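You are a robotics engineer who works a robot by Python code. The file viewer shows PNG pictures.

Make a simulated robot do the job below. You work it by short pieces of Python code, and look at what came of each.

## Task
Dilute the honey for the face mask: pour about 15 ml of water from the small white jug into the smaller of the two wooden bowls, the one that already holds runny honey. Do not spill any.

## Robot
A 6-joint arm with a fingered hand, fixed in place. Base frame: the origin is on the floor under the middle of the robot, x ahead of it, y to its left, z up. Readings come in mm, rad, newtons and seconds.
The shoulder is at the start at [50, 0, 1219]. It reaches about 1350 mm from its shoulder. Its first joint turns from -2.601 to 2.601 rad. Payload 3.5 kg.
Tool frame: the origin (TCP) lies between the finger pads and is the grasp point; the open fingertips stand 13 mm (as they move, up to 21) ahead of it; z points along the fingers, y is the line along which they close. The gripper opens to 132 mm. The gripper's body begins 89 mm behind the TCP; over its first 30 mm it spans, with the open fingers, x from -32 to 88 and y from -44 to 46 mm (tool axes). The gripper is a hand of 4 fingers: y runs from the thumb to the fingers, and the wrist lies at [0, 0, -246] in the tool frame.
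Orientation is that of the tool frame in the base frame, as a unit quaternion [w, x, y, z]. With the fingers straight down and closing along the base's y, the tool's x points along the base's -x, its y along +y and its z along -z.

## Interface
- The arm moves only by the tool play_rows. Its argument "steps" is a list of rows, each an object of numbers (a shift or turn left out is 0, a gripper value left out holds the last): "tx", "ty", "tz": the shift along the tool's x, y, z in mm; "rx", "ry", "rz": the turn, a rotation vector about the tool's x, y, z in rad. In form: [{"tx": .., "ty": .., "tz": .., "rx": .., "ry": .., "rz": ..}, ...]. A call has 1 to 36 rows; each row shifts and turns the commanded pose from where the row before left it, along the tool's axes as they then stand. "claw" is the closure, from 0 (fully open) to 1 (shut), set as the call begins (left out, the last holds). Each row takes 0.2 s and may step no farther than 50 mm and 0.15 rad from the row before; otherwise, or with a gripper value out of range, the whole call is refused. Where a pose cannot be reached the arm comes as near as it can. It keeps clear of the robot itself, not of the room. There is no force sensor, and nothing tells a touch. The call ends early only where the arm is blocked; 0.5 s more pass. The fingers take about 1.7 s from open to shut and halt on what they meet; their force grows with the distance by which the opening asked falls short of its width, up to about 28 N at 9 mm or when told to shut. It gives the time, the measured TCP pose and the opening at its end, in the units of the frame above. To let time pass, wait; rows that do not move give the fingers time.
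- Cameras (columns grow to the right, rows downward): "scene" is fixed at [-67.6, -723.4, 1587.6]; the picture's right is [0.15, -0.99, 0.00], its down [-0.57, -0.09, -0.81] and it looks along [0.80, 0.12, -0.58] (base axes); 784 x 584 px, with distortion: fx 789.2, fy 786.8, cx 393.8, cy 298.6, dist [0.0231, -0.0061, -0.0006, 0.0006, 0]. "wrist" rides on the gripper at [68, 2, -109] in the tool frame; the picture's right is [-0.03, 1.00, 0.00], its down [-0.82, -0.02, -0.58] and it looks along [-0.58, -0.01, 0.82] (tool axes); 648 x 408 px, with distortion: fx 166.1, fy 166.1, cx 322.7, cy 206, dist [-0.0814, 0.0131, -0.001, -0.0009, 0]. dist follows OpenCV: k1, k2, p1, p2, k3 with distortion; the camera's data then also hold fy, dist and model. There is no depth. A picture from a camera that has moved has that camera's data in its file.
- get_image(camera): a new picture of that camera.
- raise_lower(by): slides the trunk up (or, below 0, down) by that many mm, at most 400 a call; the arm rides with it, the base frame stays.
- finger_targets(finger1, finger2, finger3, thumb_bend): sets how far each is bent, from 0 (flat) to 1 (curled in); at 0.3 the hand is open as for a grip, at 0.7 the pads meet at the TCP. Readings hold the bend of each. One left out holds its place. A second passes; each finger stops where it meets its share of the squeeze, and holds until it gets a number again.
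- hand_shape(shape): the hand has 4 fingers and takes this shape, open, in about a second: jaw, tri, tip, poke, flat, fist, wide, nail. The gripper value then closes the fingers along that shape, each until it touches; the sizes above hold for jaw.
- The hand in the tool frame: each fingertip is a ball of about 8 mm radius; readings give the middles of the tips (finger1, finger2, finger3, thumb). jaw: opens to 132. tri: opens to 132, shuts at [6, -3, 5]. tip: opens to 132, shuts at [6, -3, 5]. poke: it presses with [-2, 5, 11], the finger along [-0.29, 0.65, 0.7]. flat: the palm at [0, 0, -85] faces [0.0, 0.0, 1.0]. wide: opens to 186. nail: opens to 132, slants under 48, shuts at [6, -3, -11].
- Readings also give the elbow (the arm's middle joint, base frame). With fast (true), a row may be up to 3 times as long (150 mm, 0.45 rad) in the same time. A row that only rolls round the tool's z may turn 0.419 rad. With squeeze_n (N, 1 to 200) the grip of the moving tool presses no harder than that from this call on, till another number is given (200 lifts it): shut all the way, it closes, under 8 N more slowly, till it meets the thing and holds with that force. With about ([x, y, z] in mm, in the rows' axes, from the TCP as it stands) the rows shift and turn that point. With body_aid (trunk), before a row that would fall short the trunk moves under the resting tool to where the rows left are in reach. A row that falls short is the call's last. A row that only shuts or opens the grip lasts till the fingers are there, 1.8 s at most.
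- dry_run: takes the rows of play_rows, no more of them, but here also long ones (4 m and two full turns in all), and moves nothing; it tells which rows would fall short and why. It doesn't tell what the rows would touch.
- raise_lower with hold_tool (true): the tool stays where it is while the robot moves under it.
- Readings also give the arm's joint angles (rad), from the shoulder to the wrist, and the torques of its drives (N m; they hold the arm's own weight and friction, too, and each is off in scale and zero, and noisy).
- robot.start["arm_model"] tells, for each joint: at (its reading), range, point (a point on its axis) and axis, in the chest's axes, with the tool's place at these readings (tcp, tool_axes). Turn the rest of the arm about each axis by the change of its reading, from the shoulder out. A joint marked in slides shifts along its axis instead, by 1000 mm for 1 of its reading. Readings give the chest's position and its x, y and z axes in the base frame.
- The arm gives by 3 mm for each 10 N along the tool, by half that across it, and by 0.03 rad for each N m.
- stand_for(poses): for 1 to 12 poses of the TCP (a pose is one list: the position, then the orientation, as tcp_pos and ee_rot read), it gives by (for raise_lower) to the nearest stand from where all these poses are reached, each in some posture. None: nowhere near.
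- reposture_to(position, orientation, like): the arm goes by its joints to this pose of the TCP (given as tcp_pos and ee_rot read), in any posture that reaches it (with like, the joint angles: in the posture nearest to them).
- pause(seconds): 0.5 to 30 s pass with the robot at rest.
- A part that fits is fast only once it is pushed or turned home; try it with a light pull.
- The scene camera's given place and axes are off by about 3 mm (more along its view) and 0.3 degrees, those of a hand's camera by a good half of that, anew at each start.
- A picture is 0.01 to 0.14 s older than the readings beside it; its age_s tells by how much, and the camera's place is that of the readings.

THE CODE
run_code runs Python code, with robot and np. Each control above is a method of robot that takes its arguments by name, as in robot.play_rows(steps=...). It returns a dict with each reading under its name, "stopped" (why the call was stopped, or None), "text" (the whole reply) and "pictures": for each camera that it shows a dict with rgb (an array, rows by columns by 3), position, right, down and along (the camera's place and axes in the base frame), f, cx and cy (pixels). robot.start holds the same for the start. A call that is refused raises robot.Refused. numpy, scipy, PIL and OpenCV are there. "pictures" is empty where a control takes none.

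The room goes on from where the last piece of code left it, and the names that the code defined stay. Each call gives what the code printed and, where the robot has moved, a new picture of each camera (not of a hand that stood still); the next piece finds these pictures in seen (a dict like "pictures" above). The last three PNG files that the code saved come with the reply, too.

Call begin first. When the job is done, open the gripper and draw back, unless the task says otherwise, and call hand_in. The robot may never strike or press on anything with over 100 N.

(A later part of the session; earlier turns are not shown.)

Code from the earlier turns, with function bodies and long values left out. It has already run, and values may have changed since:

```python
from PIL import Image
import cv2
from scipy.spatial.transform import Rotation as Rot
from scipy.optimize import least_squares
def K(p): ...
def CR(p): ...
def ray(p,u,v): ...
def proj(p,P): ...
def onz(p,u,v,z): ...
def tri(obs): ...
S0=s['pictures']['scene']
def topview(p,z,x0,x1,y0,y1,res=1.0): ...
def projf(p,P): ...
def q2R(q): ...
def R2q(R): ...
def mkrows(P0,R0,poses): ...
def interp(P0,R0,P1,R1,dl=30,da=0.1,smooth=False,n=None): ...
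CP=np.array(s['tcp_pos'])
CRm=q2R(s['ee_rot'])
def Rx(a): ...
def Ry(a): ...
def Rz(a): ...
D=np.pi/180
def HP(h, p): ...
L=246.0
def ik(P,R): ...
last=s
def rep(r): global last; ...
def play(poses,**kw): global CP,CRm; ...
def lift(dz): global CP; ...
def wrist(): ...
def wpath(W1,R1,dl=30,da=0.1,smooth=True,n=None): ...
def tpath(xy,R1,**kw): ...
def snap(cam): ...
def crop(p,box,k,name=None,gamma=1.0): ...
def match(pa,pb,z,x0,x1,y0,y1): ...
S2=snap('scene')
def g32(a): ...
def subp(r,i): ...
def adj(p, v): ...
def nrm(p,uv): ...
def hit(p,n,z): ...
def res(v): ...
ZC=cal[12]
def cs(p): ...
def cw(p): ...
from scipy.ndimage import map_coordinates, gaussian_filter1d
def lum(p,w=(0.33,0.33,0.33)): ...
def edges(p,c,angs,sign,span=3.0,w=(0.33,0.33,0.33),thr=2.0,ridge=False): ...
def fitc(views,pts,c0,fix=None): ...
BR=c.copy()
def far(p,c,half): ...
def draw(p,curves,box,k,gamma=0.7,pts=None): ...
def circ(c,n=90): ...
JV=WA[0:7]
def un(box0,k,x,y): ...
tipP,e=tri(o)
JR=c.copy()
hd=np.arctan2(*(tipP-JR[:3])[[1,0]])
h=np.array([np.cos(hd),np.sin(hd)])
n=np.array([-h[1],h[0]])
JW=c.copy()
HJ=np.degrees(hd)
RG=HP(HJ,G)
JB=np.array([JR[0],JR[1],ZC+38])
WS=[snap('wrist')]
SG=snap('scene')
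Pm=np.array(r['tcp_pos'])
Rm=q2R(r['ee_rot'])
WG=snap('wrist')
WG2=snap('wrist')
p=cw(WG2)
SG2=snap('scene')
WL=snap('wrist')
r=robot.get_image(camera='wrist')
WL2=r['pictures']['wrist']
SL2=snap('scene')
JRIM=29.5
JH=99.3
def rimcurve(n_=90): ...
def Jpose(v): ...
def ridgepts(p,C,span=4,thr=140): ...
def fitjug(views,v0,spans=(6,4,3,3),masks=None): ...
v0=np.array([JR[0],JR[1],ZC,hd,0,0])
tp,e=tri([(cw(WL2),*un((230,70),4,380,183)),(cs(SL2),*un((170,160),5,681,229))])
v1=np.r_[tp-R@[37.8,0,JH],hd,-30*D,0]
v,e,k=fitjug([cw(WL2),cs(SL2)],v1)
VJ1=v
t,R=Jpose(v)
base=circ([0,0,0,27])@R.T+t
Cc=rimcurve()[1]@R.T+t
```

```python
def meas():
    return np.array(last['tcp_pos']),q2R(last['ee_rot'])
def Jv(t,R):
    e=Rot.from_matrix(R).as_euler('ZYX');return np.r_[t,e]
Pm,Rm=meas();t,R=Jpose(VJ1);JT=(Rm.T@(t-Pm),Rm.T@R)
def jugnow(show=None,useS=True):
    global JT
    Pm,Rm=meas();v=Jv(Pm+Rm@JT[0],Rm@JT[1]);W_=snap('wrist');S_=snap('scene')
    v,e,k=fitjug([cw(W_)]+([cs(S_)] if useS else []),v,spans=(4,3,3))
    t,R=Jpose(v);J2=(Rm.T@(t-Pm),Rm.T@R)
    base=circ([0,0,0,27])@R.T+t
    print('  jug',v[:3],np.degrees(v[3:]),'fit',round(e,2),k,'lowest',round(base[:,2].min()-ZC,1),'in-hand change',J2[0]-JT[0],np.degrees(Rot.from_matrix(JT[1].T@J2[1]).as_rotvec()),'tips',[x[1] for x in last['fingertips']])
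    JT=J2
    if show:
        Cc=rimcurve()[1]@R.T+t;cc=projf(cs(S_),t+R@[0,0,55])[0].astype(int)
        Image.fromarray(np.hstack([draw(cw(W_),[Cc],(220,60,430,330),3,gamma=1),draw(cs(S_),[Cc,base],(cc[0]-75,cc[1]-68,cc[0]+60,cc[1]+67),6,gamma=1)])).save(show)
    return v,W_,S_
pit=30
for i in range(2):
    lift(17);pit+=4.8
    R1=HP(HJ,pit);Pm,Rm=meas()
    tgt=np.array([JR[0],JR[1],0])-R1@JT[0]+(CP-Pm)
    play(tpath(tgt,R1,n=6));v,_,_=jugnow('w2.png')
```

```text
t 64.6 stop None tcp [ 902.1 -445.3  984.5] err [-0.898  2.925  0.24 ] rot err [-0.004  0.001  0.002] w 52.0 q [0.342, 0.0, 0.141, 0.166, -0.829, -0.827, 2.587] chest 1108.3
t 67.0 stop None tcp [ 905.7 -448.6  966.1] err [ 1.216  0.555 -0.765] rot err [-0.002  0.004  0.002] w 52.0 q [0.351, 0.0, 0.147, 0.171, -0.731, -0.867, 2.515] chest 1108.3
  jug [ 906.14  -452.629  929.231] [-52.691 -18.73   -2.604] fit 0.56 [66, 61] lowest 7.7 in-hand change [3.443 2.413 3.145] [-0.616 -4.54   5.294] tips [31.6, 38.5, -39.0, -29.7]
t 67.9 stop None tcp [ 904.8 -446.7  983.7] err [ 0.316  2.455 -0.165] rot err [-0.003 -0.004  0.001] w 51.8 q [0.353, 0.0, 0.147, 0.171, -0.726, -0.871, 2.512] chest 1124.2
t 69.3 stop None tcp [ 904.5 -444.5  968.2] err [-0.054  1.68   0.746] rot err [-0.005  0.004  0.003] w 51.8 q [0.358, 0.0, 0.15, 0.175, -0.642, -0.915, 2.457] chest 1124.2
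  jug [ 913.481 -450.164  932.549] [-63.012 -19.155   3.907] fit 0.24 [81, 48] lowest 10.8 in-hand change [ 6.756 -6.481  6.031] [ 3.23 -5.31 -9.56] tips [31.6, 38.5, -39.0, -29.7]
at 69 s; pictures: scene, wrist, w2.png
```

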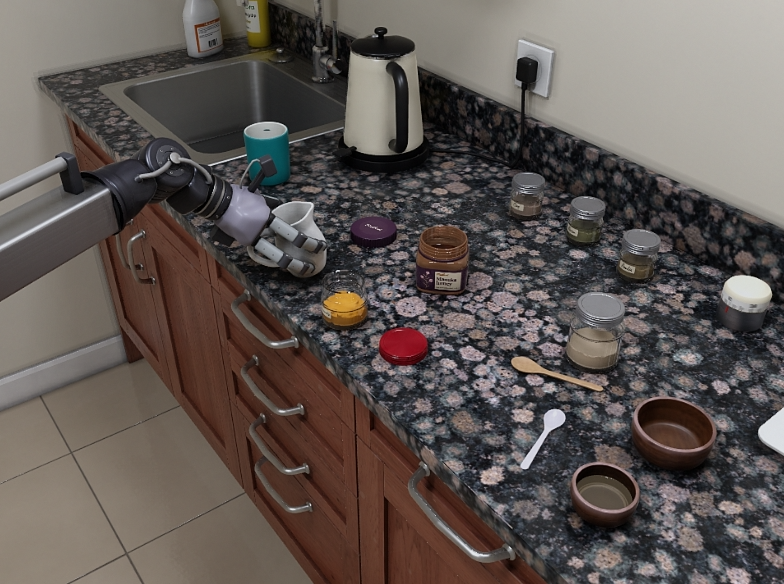

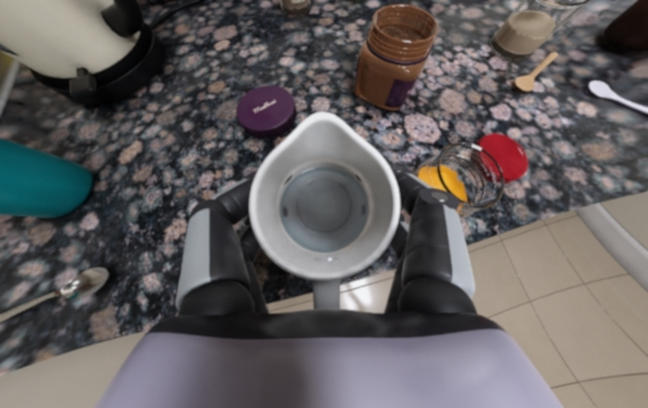

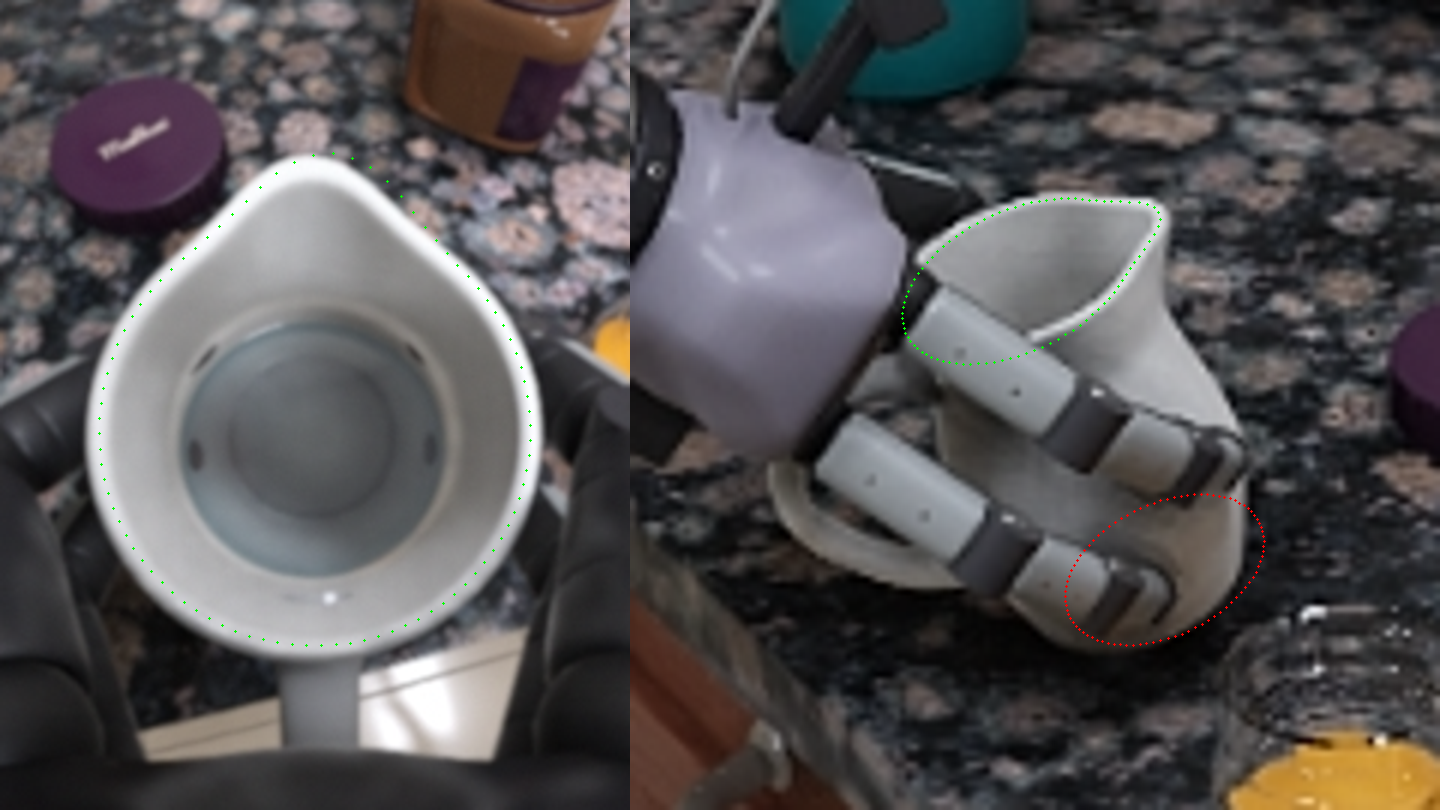

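```python
from scipy.interpolate import CubicSpline
ZK=np.array([0,8,20,35,50,65,78,90,99.]);RK0=np.array([26,30.5,35,37.5,36,31.5,28,29,31.])
zz=np.linspace(0,99,100)
def silh(p,t,R,RK):
    # silhouette points of the surface of revolution, in jug frame, and their normals
    sp=CubicSpline(ZK,RK,bc_type='natural');c=R.T@(p['position']-t);rho=np.hypot(c[0],c[1]);a0=np.arctan2(c[1],c[0])
    z=np.arange(1,92,2.);r=sp(z);dr=sp(z,1);k=(r+dr*(c[2]-z))/rho;ok=np.abs(k)<0.98
    z,r,dr,k=z[ok],r[ok],dr[ok],k[ok];P=[];N=[]
    for sg in(1,-1):
        a=a0+sg*np.arccos(k);P.append(np.c_[r*np.cos(a),r*np.sin(a),z]);N.append(np.c_[np.cos(a),np.sin(a),-dr])
    # base edge
    a=a0+np.linspace(-1.1,1.1,15);P.append(np.c_[RK[0]*np.cos(a),RK[0]*np.sin(a),0*a]);N.append(np.c_[np.cos(a),np.sin(a),0*a-1])
    P=np.vstack(P);N=np.vstack(N);N/=np.linalg.norm(N,axis=1)[:,None]
    return P,N
def sdist(p,n_,t,R,RK):
    sp=CubicSpline(ZK,RK,bc_type='natural');c=R.T@(p['position']-t);d=n_@CR(p)@R
    s_=(zz[None]-c[2])/d[:,2:3];rad=np.hypot(c[0]+s_*d[:,0:1],c[1]+s_*d[:,1:2])
    return (rad-sp(zz)[None]).min(1)
def siledges(p,t,R,RK,span=3,keep=None):
    P,N=silh(p,t,R,RK)
    if keep is not None: m=keep(P);P,N=P[m],N[m]
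    g=lum(p).astype(np.float32);ds=np.arange(-span-1,span+1.01,.1);out=[]
    for a,b in zip(P,N):
        q=projf(p,(a+ds[:,None]*b)@R.T+t).astype(np.float32);pr=cv2.remap(g,q[:,:1],q[:,1:],cv2.INTER_CUBIC)[:,0].astype(float)
        d=-gaussian_filter1d(pr,4,order=1)*10;i=10+d[10:-10].argmax()
        if 10<i<len(ds)-11 and d[i]>12: out.append(q[i])
    return np.array(out).reshape(-1,2)
vw=[cs(S0),cs(S2),cw(WS[0]),cw(WS[1]),cw(WS[2]),cw(WS[3])]+JV[2:]
vw.pop(1)
x=np.r_[RK0,np.zeros(2*len(vw))];R0=Rz(hd);t0=np.array([JR[0],JR[1],ZC])
def tv(x,i,p): return t0+p['right']*x[9+2*i]+p['down']*x[10+2*i]
for it in range(3):
    E=[siledges(p,tv(x,i,p),R0,x[:9],keep=lambda P:(np.abs(P[:,1])>12)&((P[:,2]<72)|(P[:,0]<10))) for i,p in enumerate(vw)];En=[nrm(p,e) if len(e) else np.zeros((0,3)) for p,e in zip(vw,E)]
    f=lambda x:np.r_[np.concatenate([sdist(p,e,tv(x,i,p),R0,x[:9]) for i,(p,e) in enumerate(zip(vw,En))]),x[9:]*0.5,(x[:9]-RK0)*0.1,(x[8]-31)*3]
    so=least_squares(f,x,loss='soft_l1',f_scale=0.3);x=so.x;print(x[:9],np.median(np.abs(so.fun)),[len(e) for e in E])
print(x[9:]);RK=x[:9].copy()
ims=[]
for i in (0,2,3):
    p=vw[i];cc=projf(p,t0+[0,0,50])[0].astype(int);w=50 if i==0 else 75
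    ims.append(draw(p,[silh(p,t0,R0,RK)[0]@R0.T+tv(x,i,p)],(cc[0]-w,cc[1]-w,cc[0]+w,cc[1]+w),300//w,gamma=0.8))
Image.fromarray(np.hstack(ims)).save('w2.png')
HND=np.array([(-29,0,83),(-38,0,87.5),(-48,0,89),(-58,0,87),(-66,0,80.5),(-71,0,71),(-71,0,62),(-67,0,51),(-60,0,41),(-50,0,33.5),(-38,0,29)],float)
t,R=Jpose(VJ1)
Pm1=np.array([903.2,-446,966.3]);Rm1=HP(HJ,30)@Rot.from_rotvec([-0.002,0.003,0.001]).as_matrix()
JT=(Rm1.T@(t-Pm1),Rm1.T@R)
Pm,Rm=meas();t=Pm+Rm@JT[0];R=Rm@JT[1];print(t,np.degrees(Jv(t,R)[3:]))
S_=cs(seen['scene']);W_=cw(seen['wrist'])
def model(p,t,R): return [rimcurve()[1]@R.T+t,silh(p,t,R,RK)[0]@R.T+t,HND@R.T+t]
Image.fromarray(np.hstack([draw(S_,model(S_,t,R),(230,185,350,305),8,gamma=0.8),draw(W_,model(W_,t,R)+[circ([0,0,4,24],40)@R.T+t],(225,90,425,330),4,gamma=1)])).save('b.png')
```

```text
[25.31  29.438 33.399 37.017 36.02  32.578 29.956 29.8   31.054] 0.21691725224597214 [32, 87, 71, 88, 70, 15, 36, 13, 14, 16]
[25.47  29.74  33.641 37.172 36.014 32.575 30.078 30.043 31.05 ] 0.19377932478655424 [34, 86, 74, 87, 73, 23, 39, 2, 19, 11]
[25.466 29.641 33.641 37.177 36.01  32.583 30.089 30.061 31.066] 0.20294178531204027 [34, 88, 76, 87, 74, 8, 44, 3, 20, 12]
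[  0.406  -0.769  -0.399   2.281  -0.936   3.722  -0.718   2.062  -0.048   1.309  -3.727 -13.996  -0.444   0.527   6.783  -8.818   0.138  -1.149
  -0.3    -1.771]
[ 902.915 -440.742  930.488] [-58.465  -9.561  -0.464]
at 69 s; pictures: w2.png, b.png
```

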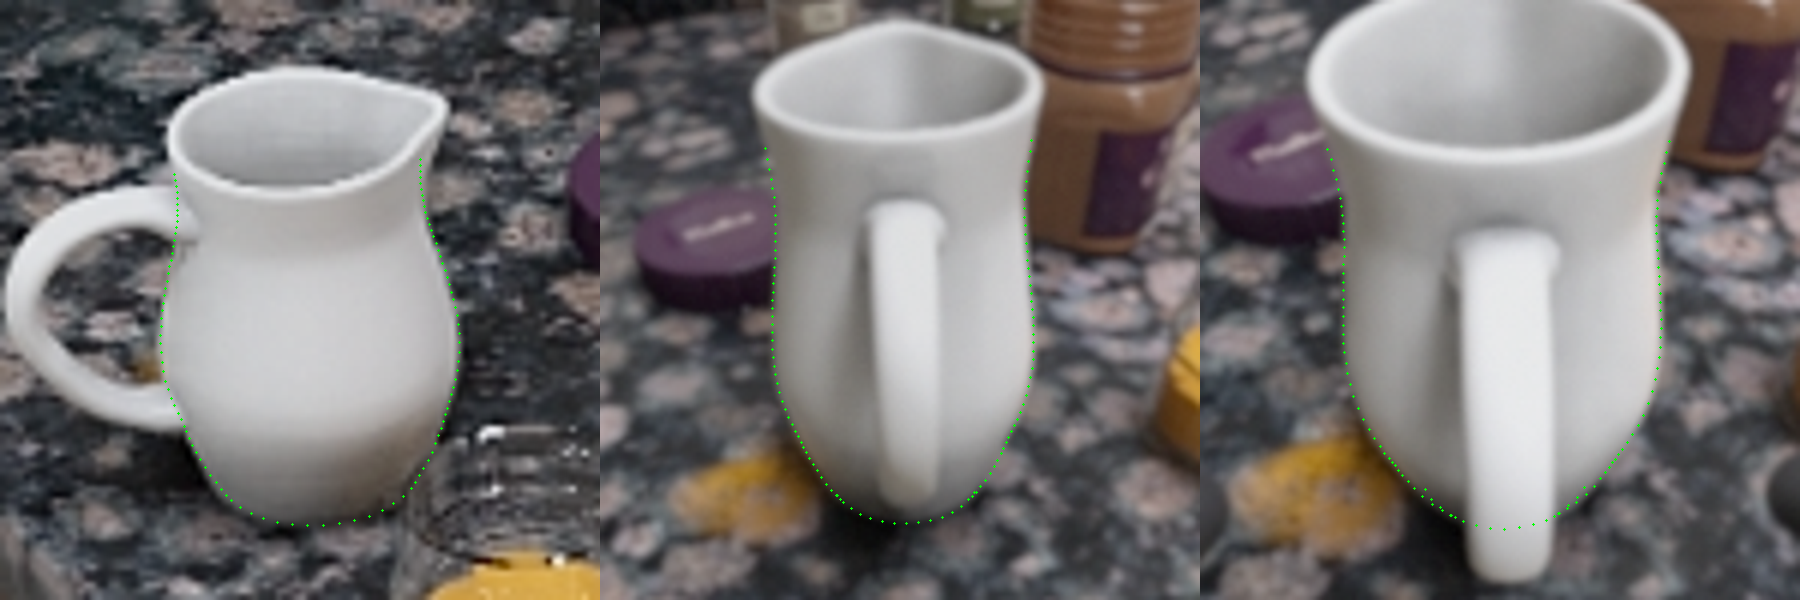

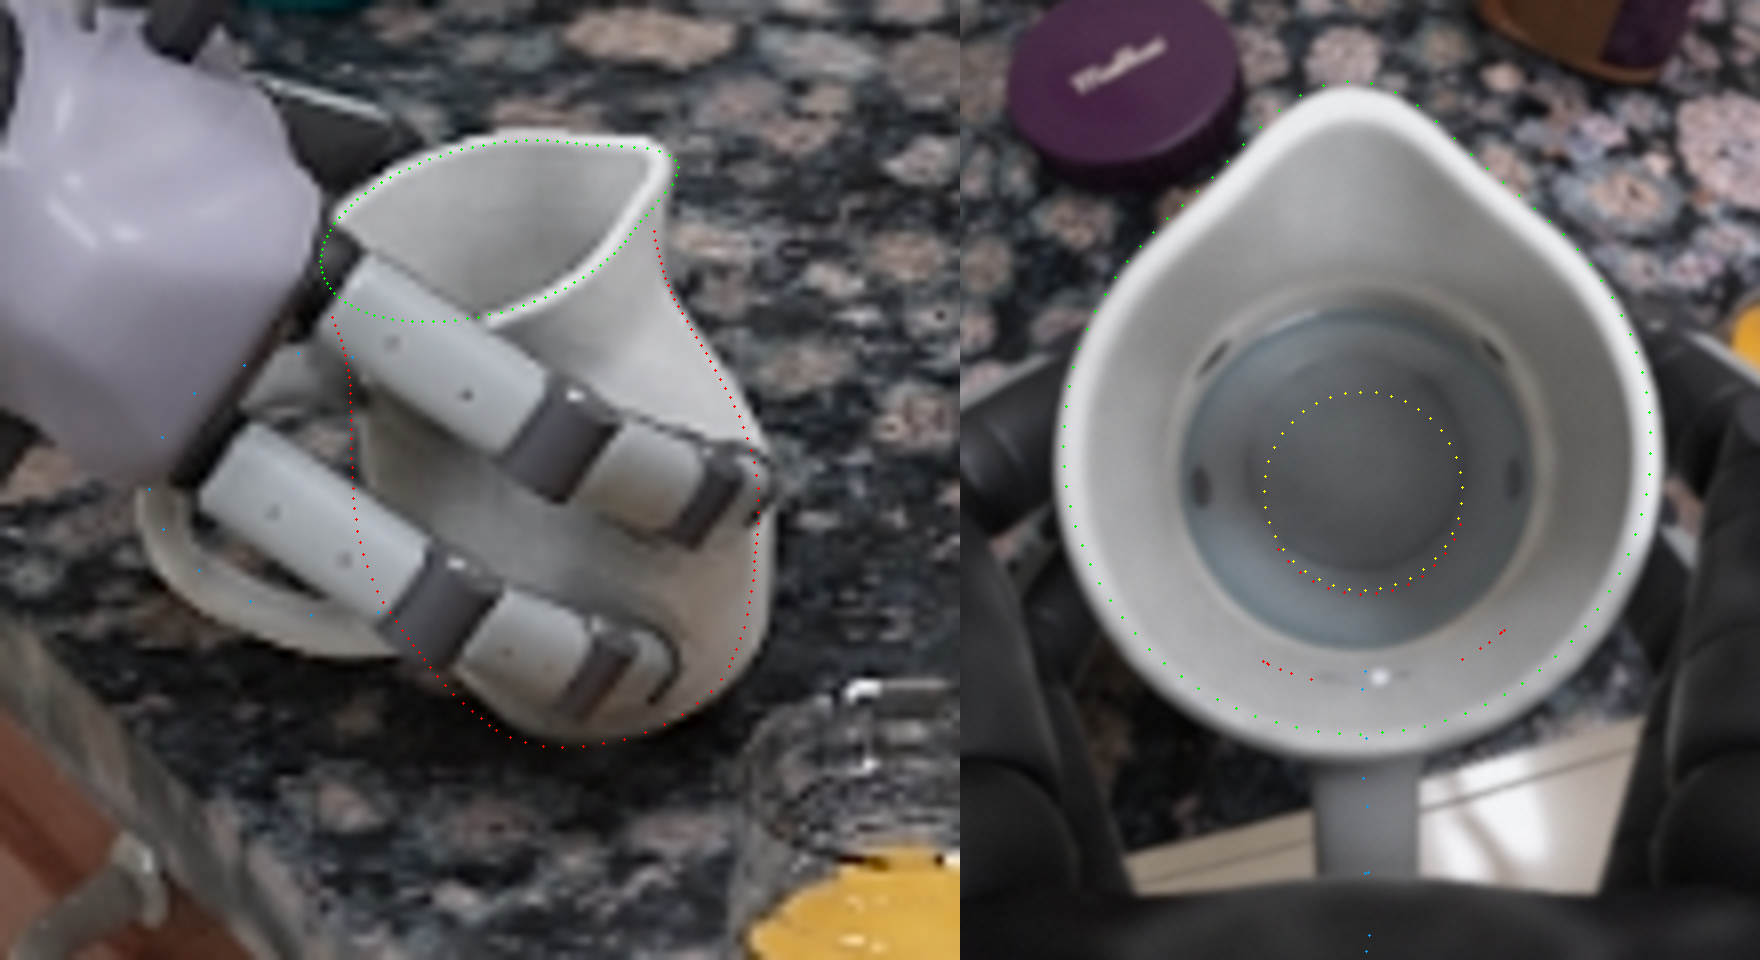

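```python
def side(p,o,hh,u0=-95,u1=60,z0=-15,z1=135,k=6,grid=True,curves=()):
    us=np.arange(u0,u1,1/k);zs=np.arange(z1,z0,-1/k);U,Z=np.meshgrid(us,zs)
    uv=projf(p,np.stack([o[0]+U.ravel()*hh[0],o[1]+U.ravel()*hh[1],ZC+Z.ravel()],1)).astype(np.float32)
    im=cv2.remap(p['rgb'],uv[:,0].reshape(U.shape),uv[:,1].reshape(U.shape),cv2.INTER_CUBIC)
    im=(255*(im/255.)**0.8).astype(np.uint8)
    if grid:
        for u in range(int(np.ceil(u0/10))*10,u1,10): cv2.line(im,((u-u0)*k,0),((u-u0)*k,im.shape[0]),(0,160,0),1);cv2.putText(im,str(u),((u-u0)*k+2,12),0,0.45,(255,255,0),1)
        for z in range(int(np.ceil(z0/10))*10,z1,10): y=int((z1-z)*k);cv2.line(im,(0,y),(im.shape[1],y),(0,160,0),1);cv2.putText(im,str(z),(2,y-2),0,0.45,(255,255,0),1)
    return im
# handle centre line from the upright picture
def handle_pts(p,t,R,idx=None,H=None):
    H=HND if H is None else H
    g=lum(p).astype(np.float32);T=np.gradient(H,axis=0);N=np.c_[T[:,2],0*T[:,0],-T[:,0]];N/=np.linalg.norm(N,axis=1)[:,None]
    ds=np.arange(-14,14.01,.1);out=[]
    for i in (range(len(H)) if idx is None else idx):
        q=projf(p,(H[i]+ds[:,None]*N[i])@R.T+t).astype(np.float32);pr=cv2.remap(g,q[:,:1],q[:,1:],cv2.INTER_CUBIC)[:,0].astype(float)
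        d=gaussian_filter1d(pr,5,order=1)*10;a=d[:130].argmax();b=150+d[150:].argmin()
        out.append((ds[a],ds[b],d[a],d[b]))
    return np.array(out),N
o,N=handle_pts(cs(S0),t0,R0);print(o)
a=side(cs(S0),JR,h);b=side(S_,JR,h)
Image.fromarray(np.hstack([a,b])).save('b.png')
```

```text
[[ -7.2    12.9    30.098 -35.465]
 [ -5.1     5.9    55.851 -45.896]
 [ -5.5     5.4    43.061 -94.307]
 [ -5.4     5.3    38.421 -63.111]
 [ -6.      5.4    50.444 -81.273]
 [ -5.      4.8    40.878 -71.2  ]
 [-12.8     4.1    27.183 -27.776]
 [ -5.5     3.2    78.991 -26.937]
 [ -6.      3.7    30.208 -39.988]
 [ -5.5     4.5    36.603 -48.908]
 [ -4.3     5.9    15.201 -42.501]]
at 69 s; pictures: b.png
```

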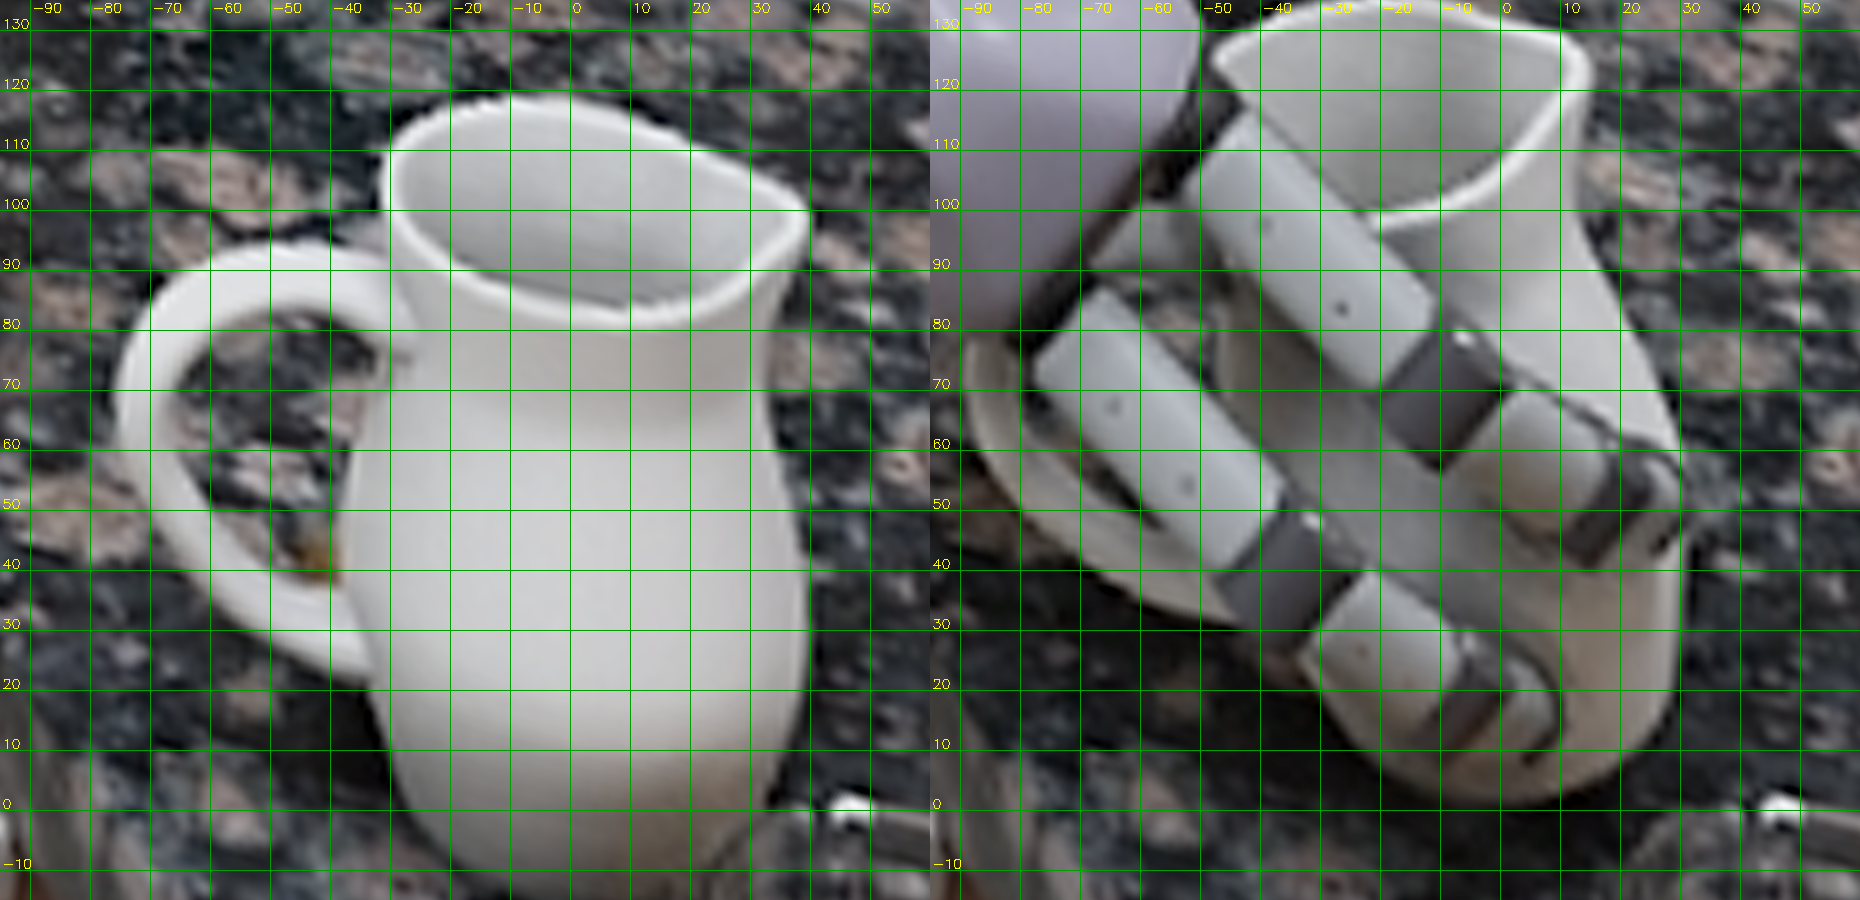

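```python
R=Rz(hd)@Ry(-13*D);t=np.r_[JR[:2]+13.5*h-0.8*n,ZC+123.3]-R@[37.8,0,JH]
Pm,Rm=meas();JT=(Rm.T@(t-Pm),Rm.T@R);print(t,JT[0])
im0=draw(S_,model(S_,t,R),(230,185,350,305),7,gamma=0.8)
for i in range(3):
    lift(12.5);pit+=13/3
    R1=HP(HJ,pit);Pm,Rm=meas()
    tgt=np.array([JR[0],JR[1],0])-R1@JT[0]+(CP-Pm)
    play(tpath(tgt,R1,n=6));Pm,Rm=meas();t=Pm+Rm@JT[0];R=Rm@JT[1];print('  jug',t,np.degrees(Jv(t,R)[3:]),[x[1] for x in last['fingertips']])
S_=cs(snap('scene'))
Image.fromarray(np.hstack([im0,draw(S_,model(S_,t,R),(230,185,350,305),7,gamma=0.8)])).save('w2.png')
Image.fromarray(np.hstack([a,side(S_,JR,h)])).save('b.png')
```

```text
[ 902.393 -444.602  930.802] [-29.557   1.818  22.938]
t 70.2 stop None tcp [ 903.9 -442.7  979.9] err [-0.654  3.48  -0.054] rot err [-0.004  0.008  0.001] w 51.8 q [0.356, 0.0, 0.15, 0.175, -0.648, -0.913, 2.461] chest 1136.5
t 71.9 stop None tcp [ 907.8 -448.1  966.7] err [-0.102  2.829  0.62 ] rot err [-0.     0.002  0.003] w 51.8 q [0.372, 0.0, 0.157, 0.182, -0.56, -0.956, 2.4] chest 1136.7
  jug [ 904.267 -445.689  929.488] [-57.981  -8.559   0.199] [31.6, 38.5, -39.0, -29.7]
t 72.8 stop None tcp [ 906.7 -449.   978.4] err [-1.202  1.929 -0.18 ] rot err [-0.     0.002  0.003] w 51.8 q [0.372, 0.0, 0.157, 0.182, -0.56, -0.956, 2.4] chest 1148.9
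t 74.3 stop None tcp [ 910.2 -449.1  965.1] err [ 0.271  2.656 -0.583] rot err [-0.003  0.006  0.001] w 51.8 q [0.38, 0.0, 0.164, 0.188, -0.494, -1.004, 2.356] chest 1147.6
  jug [ 905.158 -444.478  928.273] [-57.962  -4.421   0.033] [31.6, 38.5, -39.0, -29.7]
t 75.1 stop None tcp [ 908.9 -449.   977.4] err [-1.029  2.756 -0.783] rot err [-0.002 -0.001  0.004] w 51.8 q [0.38, 0.0, 0.164, 0.188, -0.487, -1.005, 2.353] chest 1163.0
t 76.8 stop None tcp [ 912.3 -452.1  967.3] err [1.086 2.827 0.966] rot err [-0.004  0.003  0.006] w 51.8 q [0.393, 0.0, 0.171, 0.195, -0.421, -1.052, 2.309] chest 1162.9
  jug [ 905.839 -444.969  931.1  ] [-58.231   0.081   0.165] [31.6, 38.5, -39.0, -29.7]
at 77 s; pictures: scene, wrist, w2.png, b.png
```

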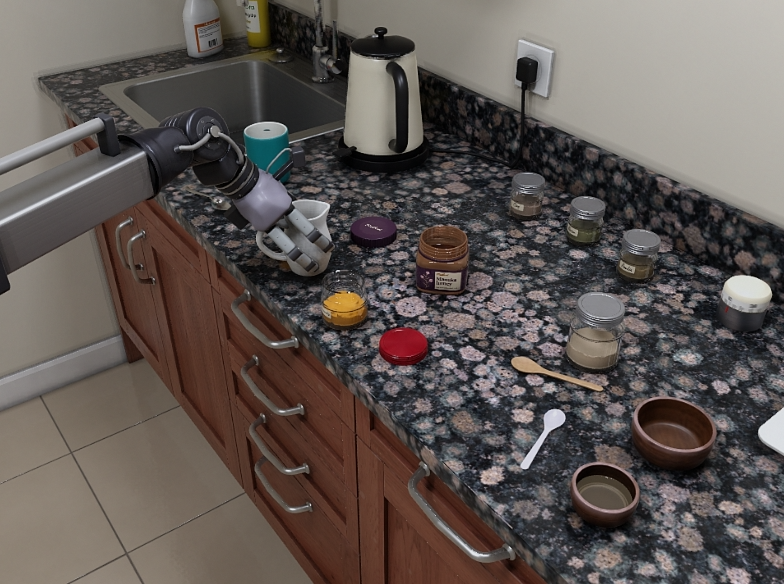

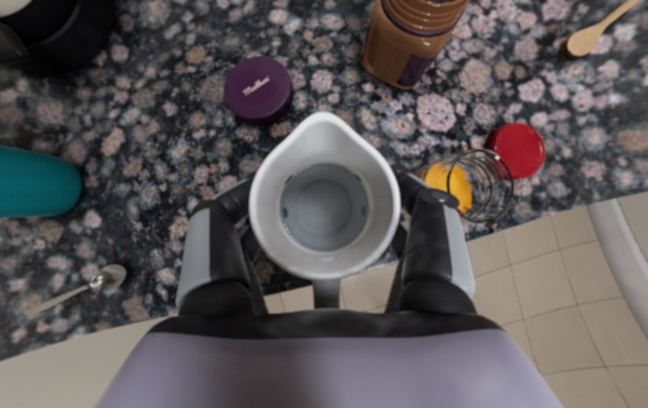

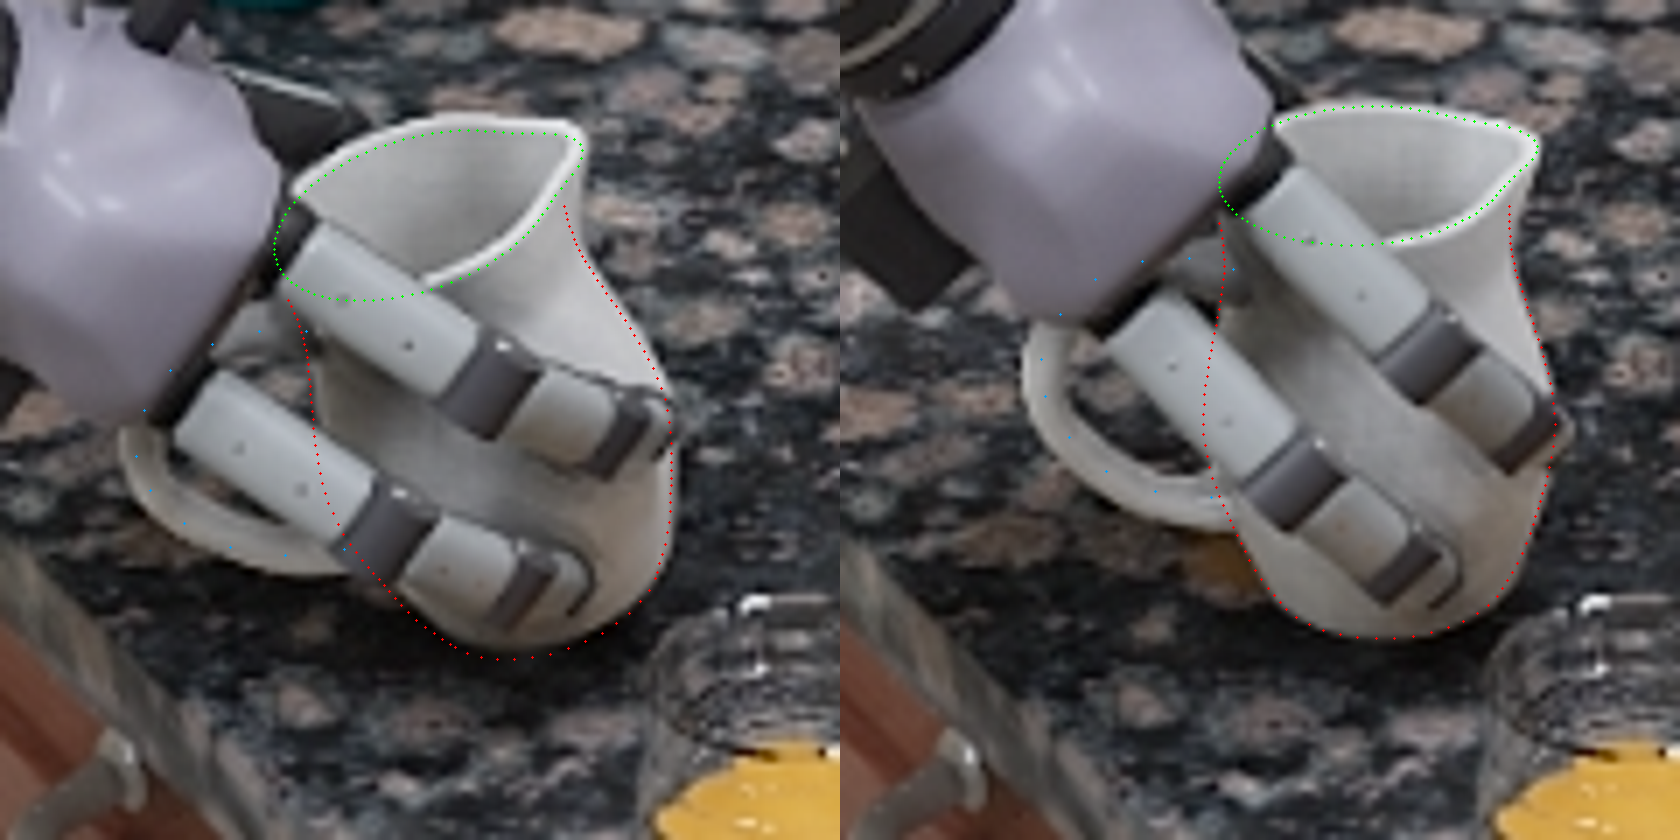

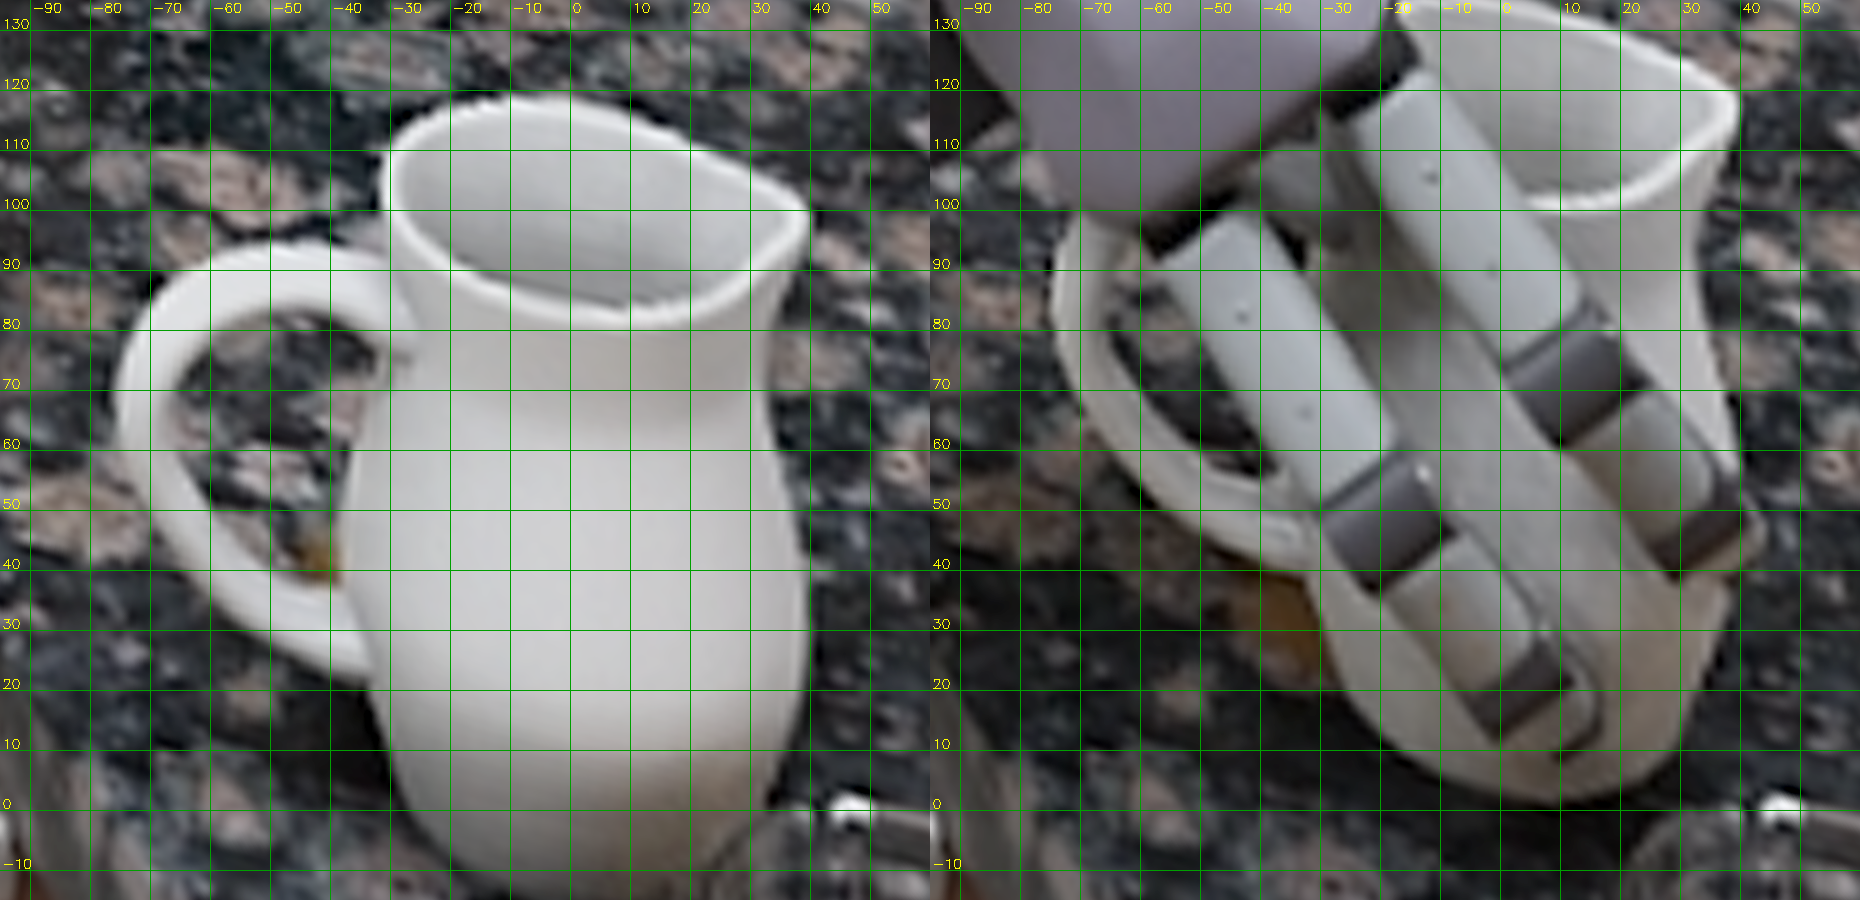

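```python
spR=CubicSpline(ZK,RK,bc_type='natural');WALL=2.6;ZB=4.5
gx=np.arange(-40,42,0.8);gz=np.arange(ZB+0.25,99,0.5)
GX,GY,GZ=np.meshgrid(gx,gx,gz,indexing='ij')
def rin(a,z): return spR(z)-WALL+8.3*np.exp(-(a/0.36)**2)*np.clip((z-72)/27,0,1)**2
ins=np.hypot(GX,GY)<rin(np.arctan2(GY,GX),GZ);VX,VZ=GX[ins],GZ[ins];dv=0.8*0.8*0.5/1000
V0=(VZ<38.2).sum()*dv;print('water ml',V0,'full',len(VZ)*dv)
for al in range(54,76,2):
    sa,ca=np.sin(al*D),np.cos(al*D);H=-VX*sa+VZ*ca
    zc=np.arange(60,99.1,1);hc=-rin(0,zc)*sa+zc*ca
    print(al,'held by lip',round((H<hc[-1]).sum()*dv,1),'by crest',round((H<hc.max()).sum()*dv,1))
LIPJ=np.array([37.8,0,JH]);LIPT=JT[0]+JT[1]@LIPJ;print('lip in tool',LIPT)
HPOUR=-114;hp=np.array([np.cos(HPOUR*D),np.sin(HPOUR*D)])
aa=np.linspace(0,2*np.pi,36,endpoint=False)
SURF=np.vstack([np.c_[spR(z)*np.cos(aa),spR(z)*np.sin(aa),z+0*aa] for z in np.arange(0,100,3.)])
def pourpose(al,lipxy,wz,hdg=None):
    R=Rz((HPOUR if hdg is None else hdg)*D)@Ry(al*D)@JT[1].T
    P=np.r_[lipxy,0]-R@LIPT;P[2]=wz+L*R[2,2];return P,R
def jugof(P,R): return P+R@JT[0],R@JT[1]
LXY=BR[:2]-10*hp
for al in (0,20,35,45,50,55,58,60,62,65,68,72):
    P,R=pourpose(al,LXY,1191);t,Rj=jugof(P,R);Q=SURF@Rj.T+t
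    over=np.hypot(*(Q[:,:2]-BR[:2]).T)<38
    print(al,{k:float(v) for k,v in ik(P,R).items()},'lip z',round((P+R@LIPT)[2],1),'low',round(Q[:,2].min()-ZC,1),'over rim',round(Q[over,2].min()-946,1),'cam',P+R@[68,2,-109])
```

```text
water ml 102.60448000000002 full 279.40576000000004
54 held by lip 134.1 by crest 134.1
56 held by lip 122.9 by crest 123.3
58 held by lip 111.3 by crest 112.5
60 held by lip 99.7 by crest 102.1
62 held by lip 88.7 by crest 92.1
64 held by lip 77.5 by crest 82.6
66 held by lip 67.0 by crest 73.8
68 held by lip 57.1 by crest 65.4
70 held by lip 47.8 by crest 57.6
72 held by lip 39.0 by crest 50.3
74 held by lip 30.9 by crest 43.5
lip in tool [ 61.009   1.824 -32.624]
0 {'q1': 0.899, 'r': 881.9, 'q5': -0.602, 'q6': -1.289, 'q7': 2.754, 'wz': 1191.0} lip z 1059.3 low 47.2 over rim 14.0 cam [ 540.429 -814.647 1124.025]
20 {'q1': 0.953, 'r': 909.0, 'q5': -0.269, 'q6': -1.42, 'q7': 2.631, 'wz': 1191.0} lip z 1006.1 low 4.3 over rim -7.1 cam [ 530.413 -837.144 1081.04 ]
35 {'q1': 1.001, 'r': 936.6, 'q5': -0.041, 'q6': -1.55, 'q7': 2.563, 'wz': 1191.0} lip z 980.7 low -6.4 over rim 1.9 cam [ 522.299 -855.367 1057.277]
45 {'q1': 1.034, 'r': 957.8, 'q5': 0.102, 'q6': -1.649, 'q7': 2.533, 'wz': 1191.0} lip z 971.6 low -2.7 over rim 5.9 cam [ 516.909 -867.473 1046.422]
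50 {'q1': 1.05, 'r': 969.0, 'q5': 0.172, 'q6': -1.701, 'q7': 2.524, 'wz': 1191.0} lip z 969.5 low 2.4 over rim 8.8 cam [ 514.282 -873.374 1042.627]
55 {'q1': 1.066, 'r': 980.6, 'q5': 0.242, 'q6': -1.756, 'q7': 2.519, 'wz': 1191.0} lip z 969.2 low 9.5 over rim 13.1 cam [ 511.726 -879.114 1039.96 ]
58 {'q1': 1.076, 'r': 987.6, 'q5': 0.283, 'q6': -1.789, 'q7': 2.518, 'wz': 1191.0} lip z 969.7 low 14.8 over rim 15.0 cam [ 510.235 -882.463 1038.911]
60 {'q1': 1.082, 'r': 992.3, 'q5': 0.311, 'q6': -1.811, 'q7': 2.519, 'wz': 1191.0} lip z 970.5 low 18.7 over rim 16.7 cam [ 509.262 -884.649 1038.444]
62 {'q1': 1.088, 'r': 997.1, 'q5': 0.339, 'q6': -1.833, 'q7': 2.52, 'wz': 1191.0} lip z 971.5 low 22.9 over rim 18.7 cam [ 508.306 -886.797 1038.162]
65 {'q1': 1.097, 'r': 1004.2, 'q5': 0.38, 'q6': -1.867, 'q7': 2.523, 'wz': 1191.0} lip z 973.5 low 29.5 over rim 22.1 cam [ 506.907 -889.938 1038.088]
68 {'q1': 1.105, 'r': 1011.4, 'q5': 0.423, 'q6': -1.901, 'q7': 2.528, 'wz': 1191.0} lip z 976.1 low 36.7 over rim 26.1 cam [ 505.555 -892.975 1038.433]
72 {'q1': 1.117, 'r': 1020.8, 'q5': 0.48, 'q6': -1.946, 'q7': 2.538, 'wz': 1191.0} lip z 980.4 low 47.0 over rim 33.9 cam [ 503.83  -896.85  1039.544]
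at 77 s; pictures: none, as the robot has not moved
```

```python
W_ref=snap('wrist')
def inhand(W_):
    # shift of the rim in the wrist picture against the reference, at three places
    out=[]
    for (u0,v0,u1,v1) in ((300,116,350,150),(254,190,275,240),(295,262,355,282)):
        a=g32(W_ref['rgb'])[v0:v1,u0:u1];b=g32(W_['rgb'])[v0-6:v1+6,u0-6:u1+6]
        rr=cv2.matchTemplate(b,a,cv2.TM_CCOEFF_NORMED);m=np.unravel_index(rr.argmax(),rr.shape);d=subp(rr,m)
        out.append(np.round(d-6,1) if d is not None else m)
    return out
def tips(): return [x[1] for x in last['fingertips']]
def bellypose(al,xy,hdg):
    R=Rz(hdg*D)@Ry(al*D)@JT[1].T;P=np.r_[xy,0]-R@(JT[0]+JT[1]@[0,0,38]);P[2]=wrist()[2]+L*R[2,2];return P,R
def ease(a,b,n_): return a+(b-a)*(1-np.cos(np.pi*np.arange(1,n_+1)/n_))/2
lift(48);ims=[];al0=0
for al in (18,35,48):
    play([bellypose(x,JR[:2],HJ) for x in ease(al0,al,9)]);al0=al
    W_=snap('wrist');Pm,Rm=meas();t,Rj=jugof(Pm,Rm)
    print('  tilt',np.degrees(Jv(t,Rj)[3:]),'low',(SURF@Rj.T+t)[:,2].min()-ZC,tips(),inhand(W_));ims.append(np.array(crop(W_,(235,95,415,295),3)))
    if abs(tips()[0]-31.6)>1.5: break
Image.fromarray(np.hstack(ims)).save('w2.png')
S_=cs(snap('scene'));Image.fromarray(draw(S_,model(S_,t,Rj),(230,165,380,315),7,gamma=0.8)).save('b.png')
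```

```text
t 77.7 stop None tcp [ 911.4 -452.4 1016.2] err [0.186 2.527 1.866] rot err [-0.001  0.002  0.003] w 51.8 q [0.394, 0.0, 0.171, 0.195, -0.419, -1.054, 2.307] chest 1211.1
t 79.7 stop None tcp [ 910.8 -450.8  978. ] err [ 1.201  0.38  -0.061] rot err [ 0.001  0.007 -0.001] w 51.8 q [0.433, 0.0, 0.197, 0.222, -0.197, -1.283, 2.182] chest 1210.3
  tilt [-58.015  17.61    0.014] low 25.870602729249526 [31.6, 38.5, -39.0, -29.7] [array([ 0.1, -0.4]), array([-1.5, -1.4]), array([-4. ,  3.2])]
t 81.9 stop None tcp [ 908.4 -448.1  963.2] err [-0.292  1.624 -0.822] rot err [0.004 0.002 0.003] w 51.8 q [0.473, 0.0, 0.227, 0.25, -0.028, -1.527, 2.119] chest 1210.3
  tilt [-58.122  34.857   0.293] low 11.544965104805783 [31.6, 38.5, -39.0, -29.7] [array([ 0.2, -0. ]), array([-4.8, -1.7]), array([-4.9,  2.3])]
t 83.9 stop None tcp [ 907.8 -446.3  967.8] err [0.014 1.967 0.019] rot err [0.005 0.003 0.003] w 51.8 q [0.501, 0.0, 0.251, 0.274, 0.087, -1.726, 2.096] chest 1210.3
  tilt [-58.055  47.854   0.351] low 18.83262456574812 [31.6, 38.5, -39.0, -29.7] [array([ 0.9, -0.1]), (np.int64(0), np.int64(5)), array([-5.2,  1.9])]
at 84 s; pictures: scene, wrist, w2.png, b.png
```

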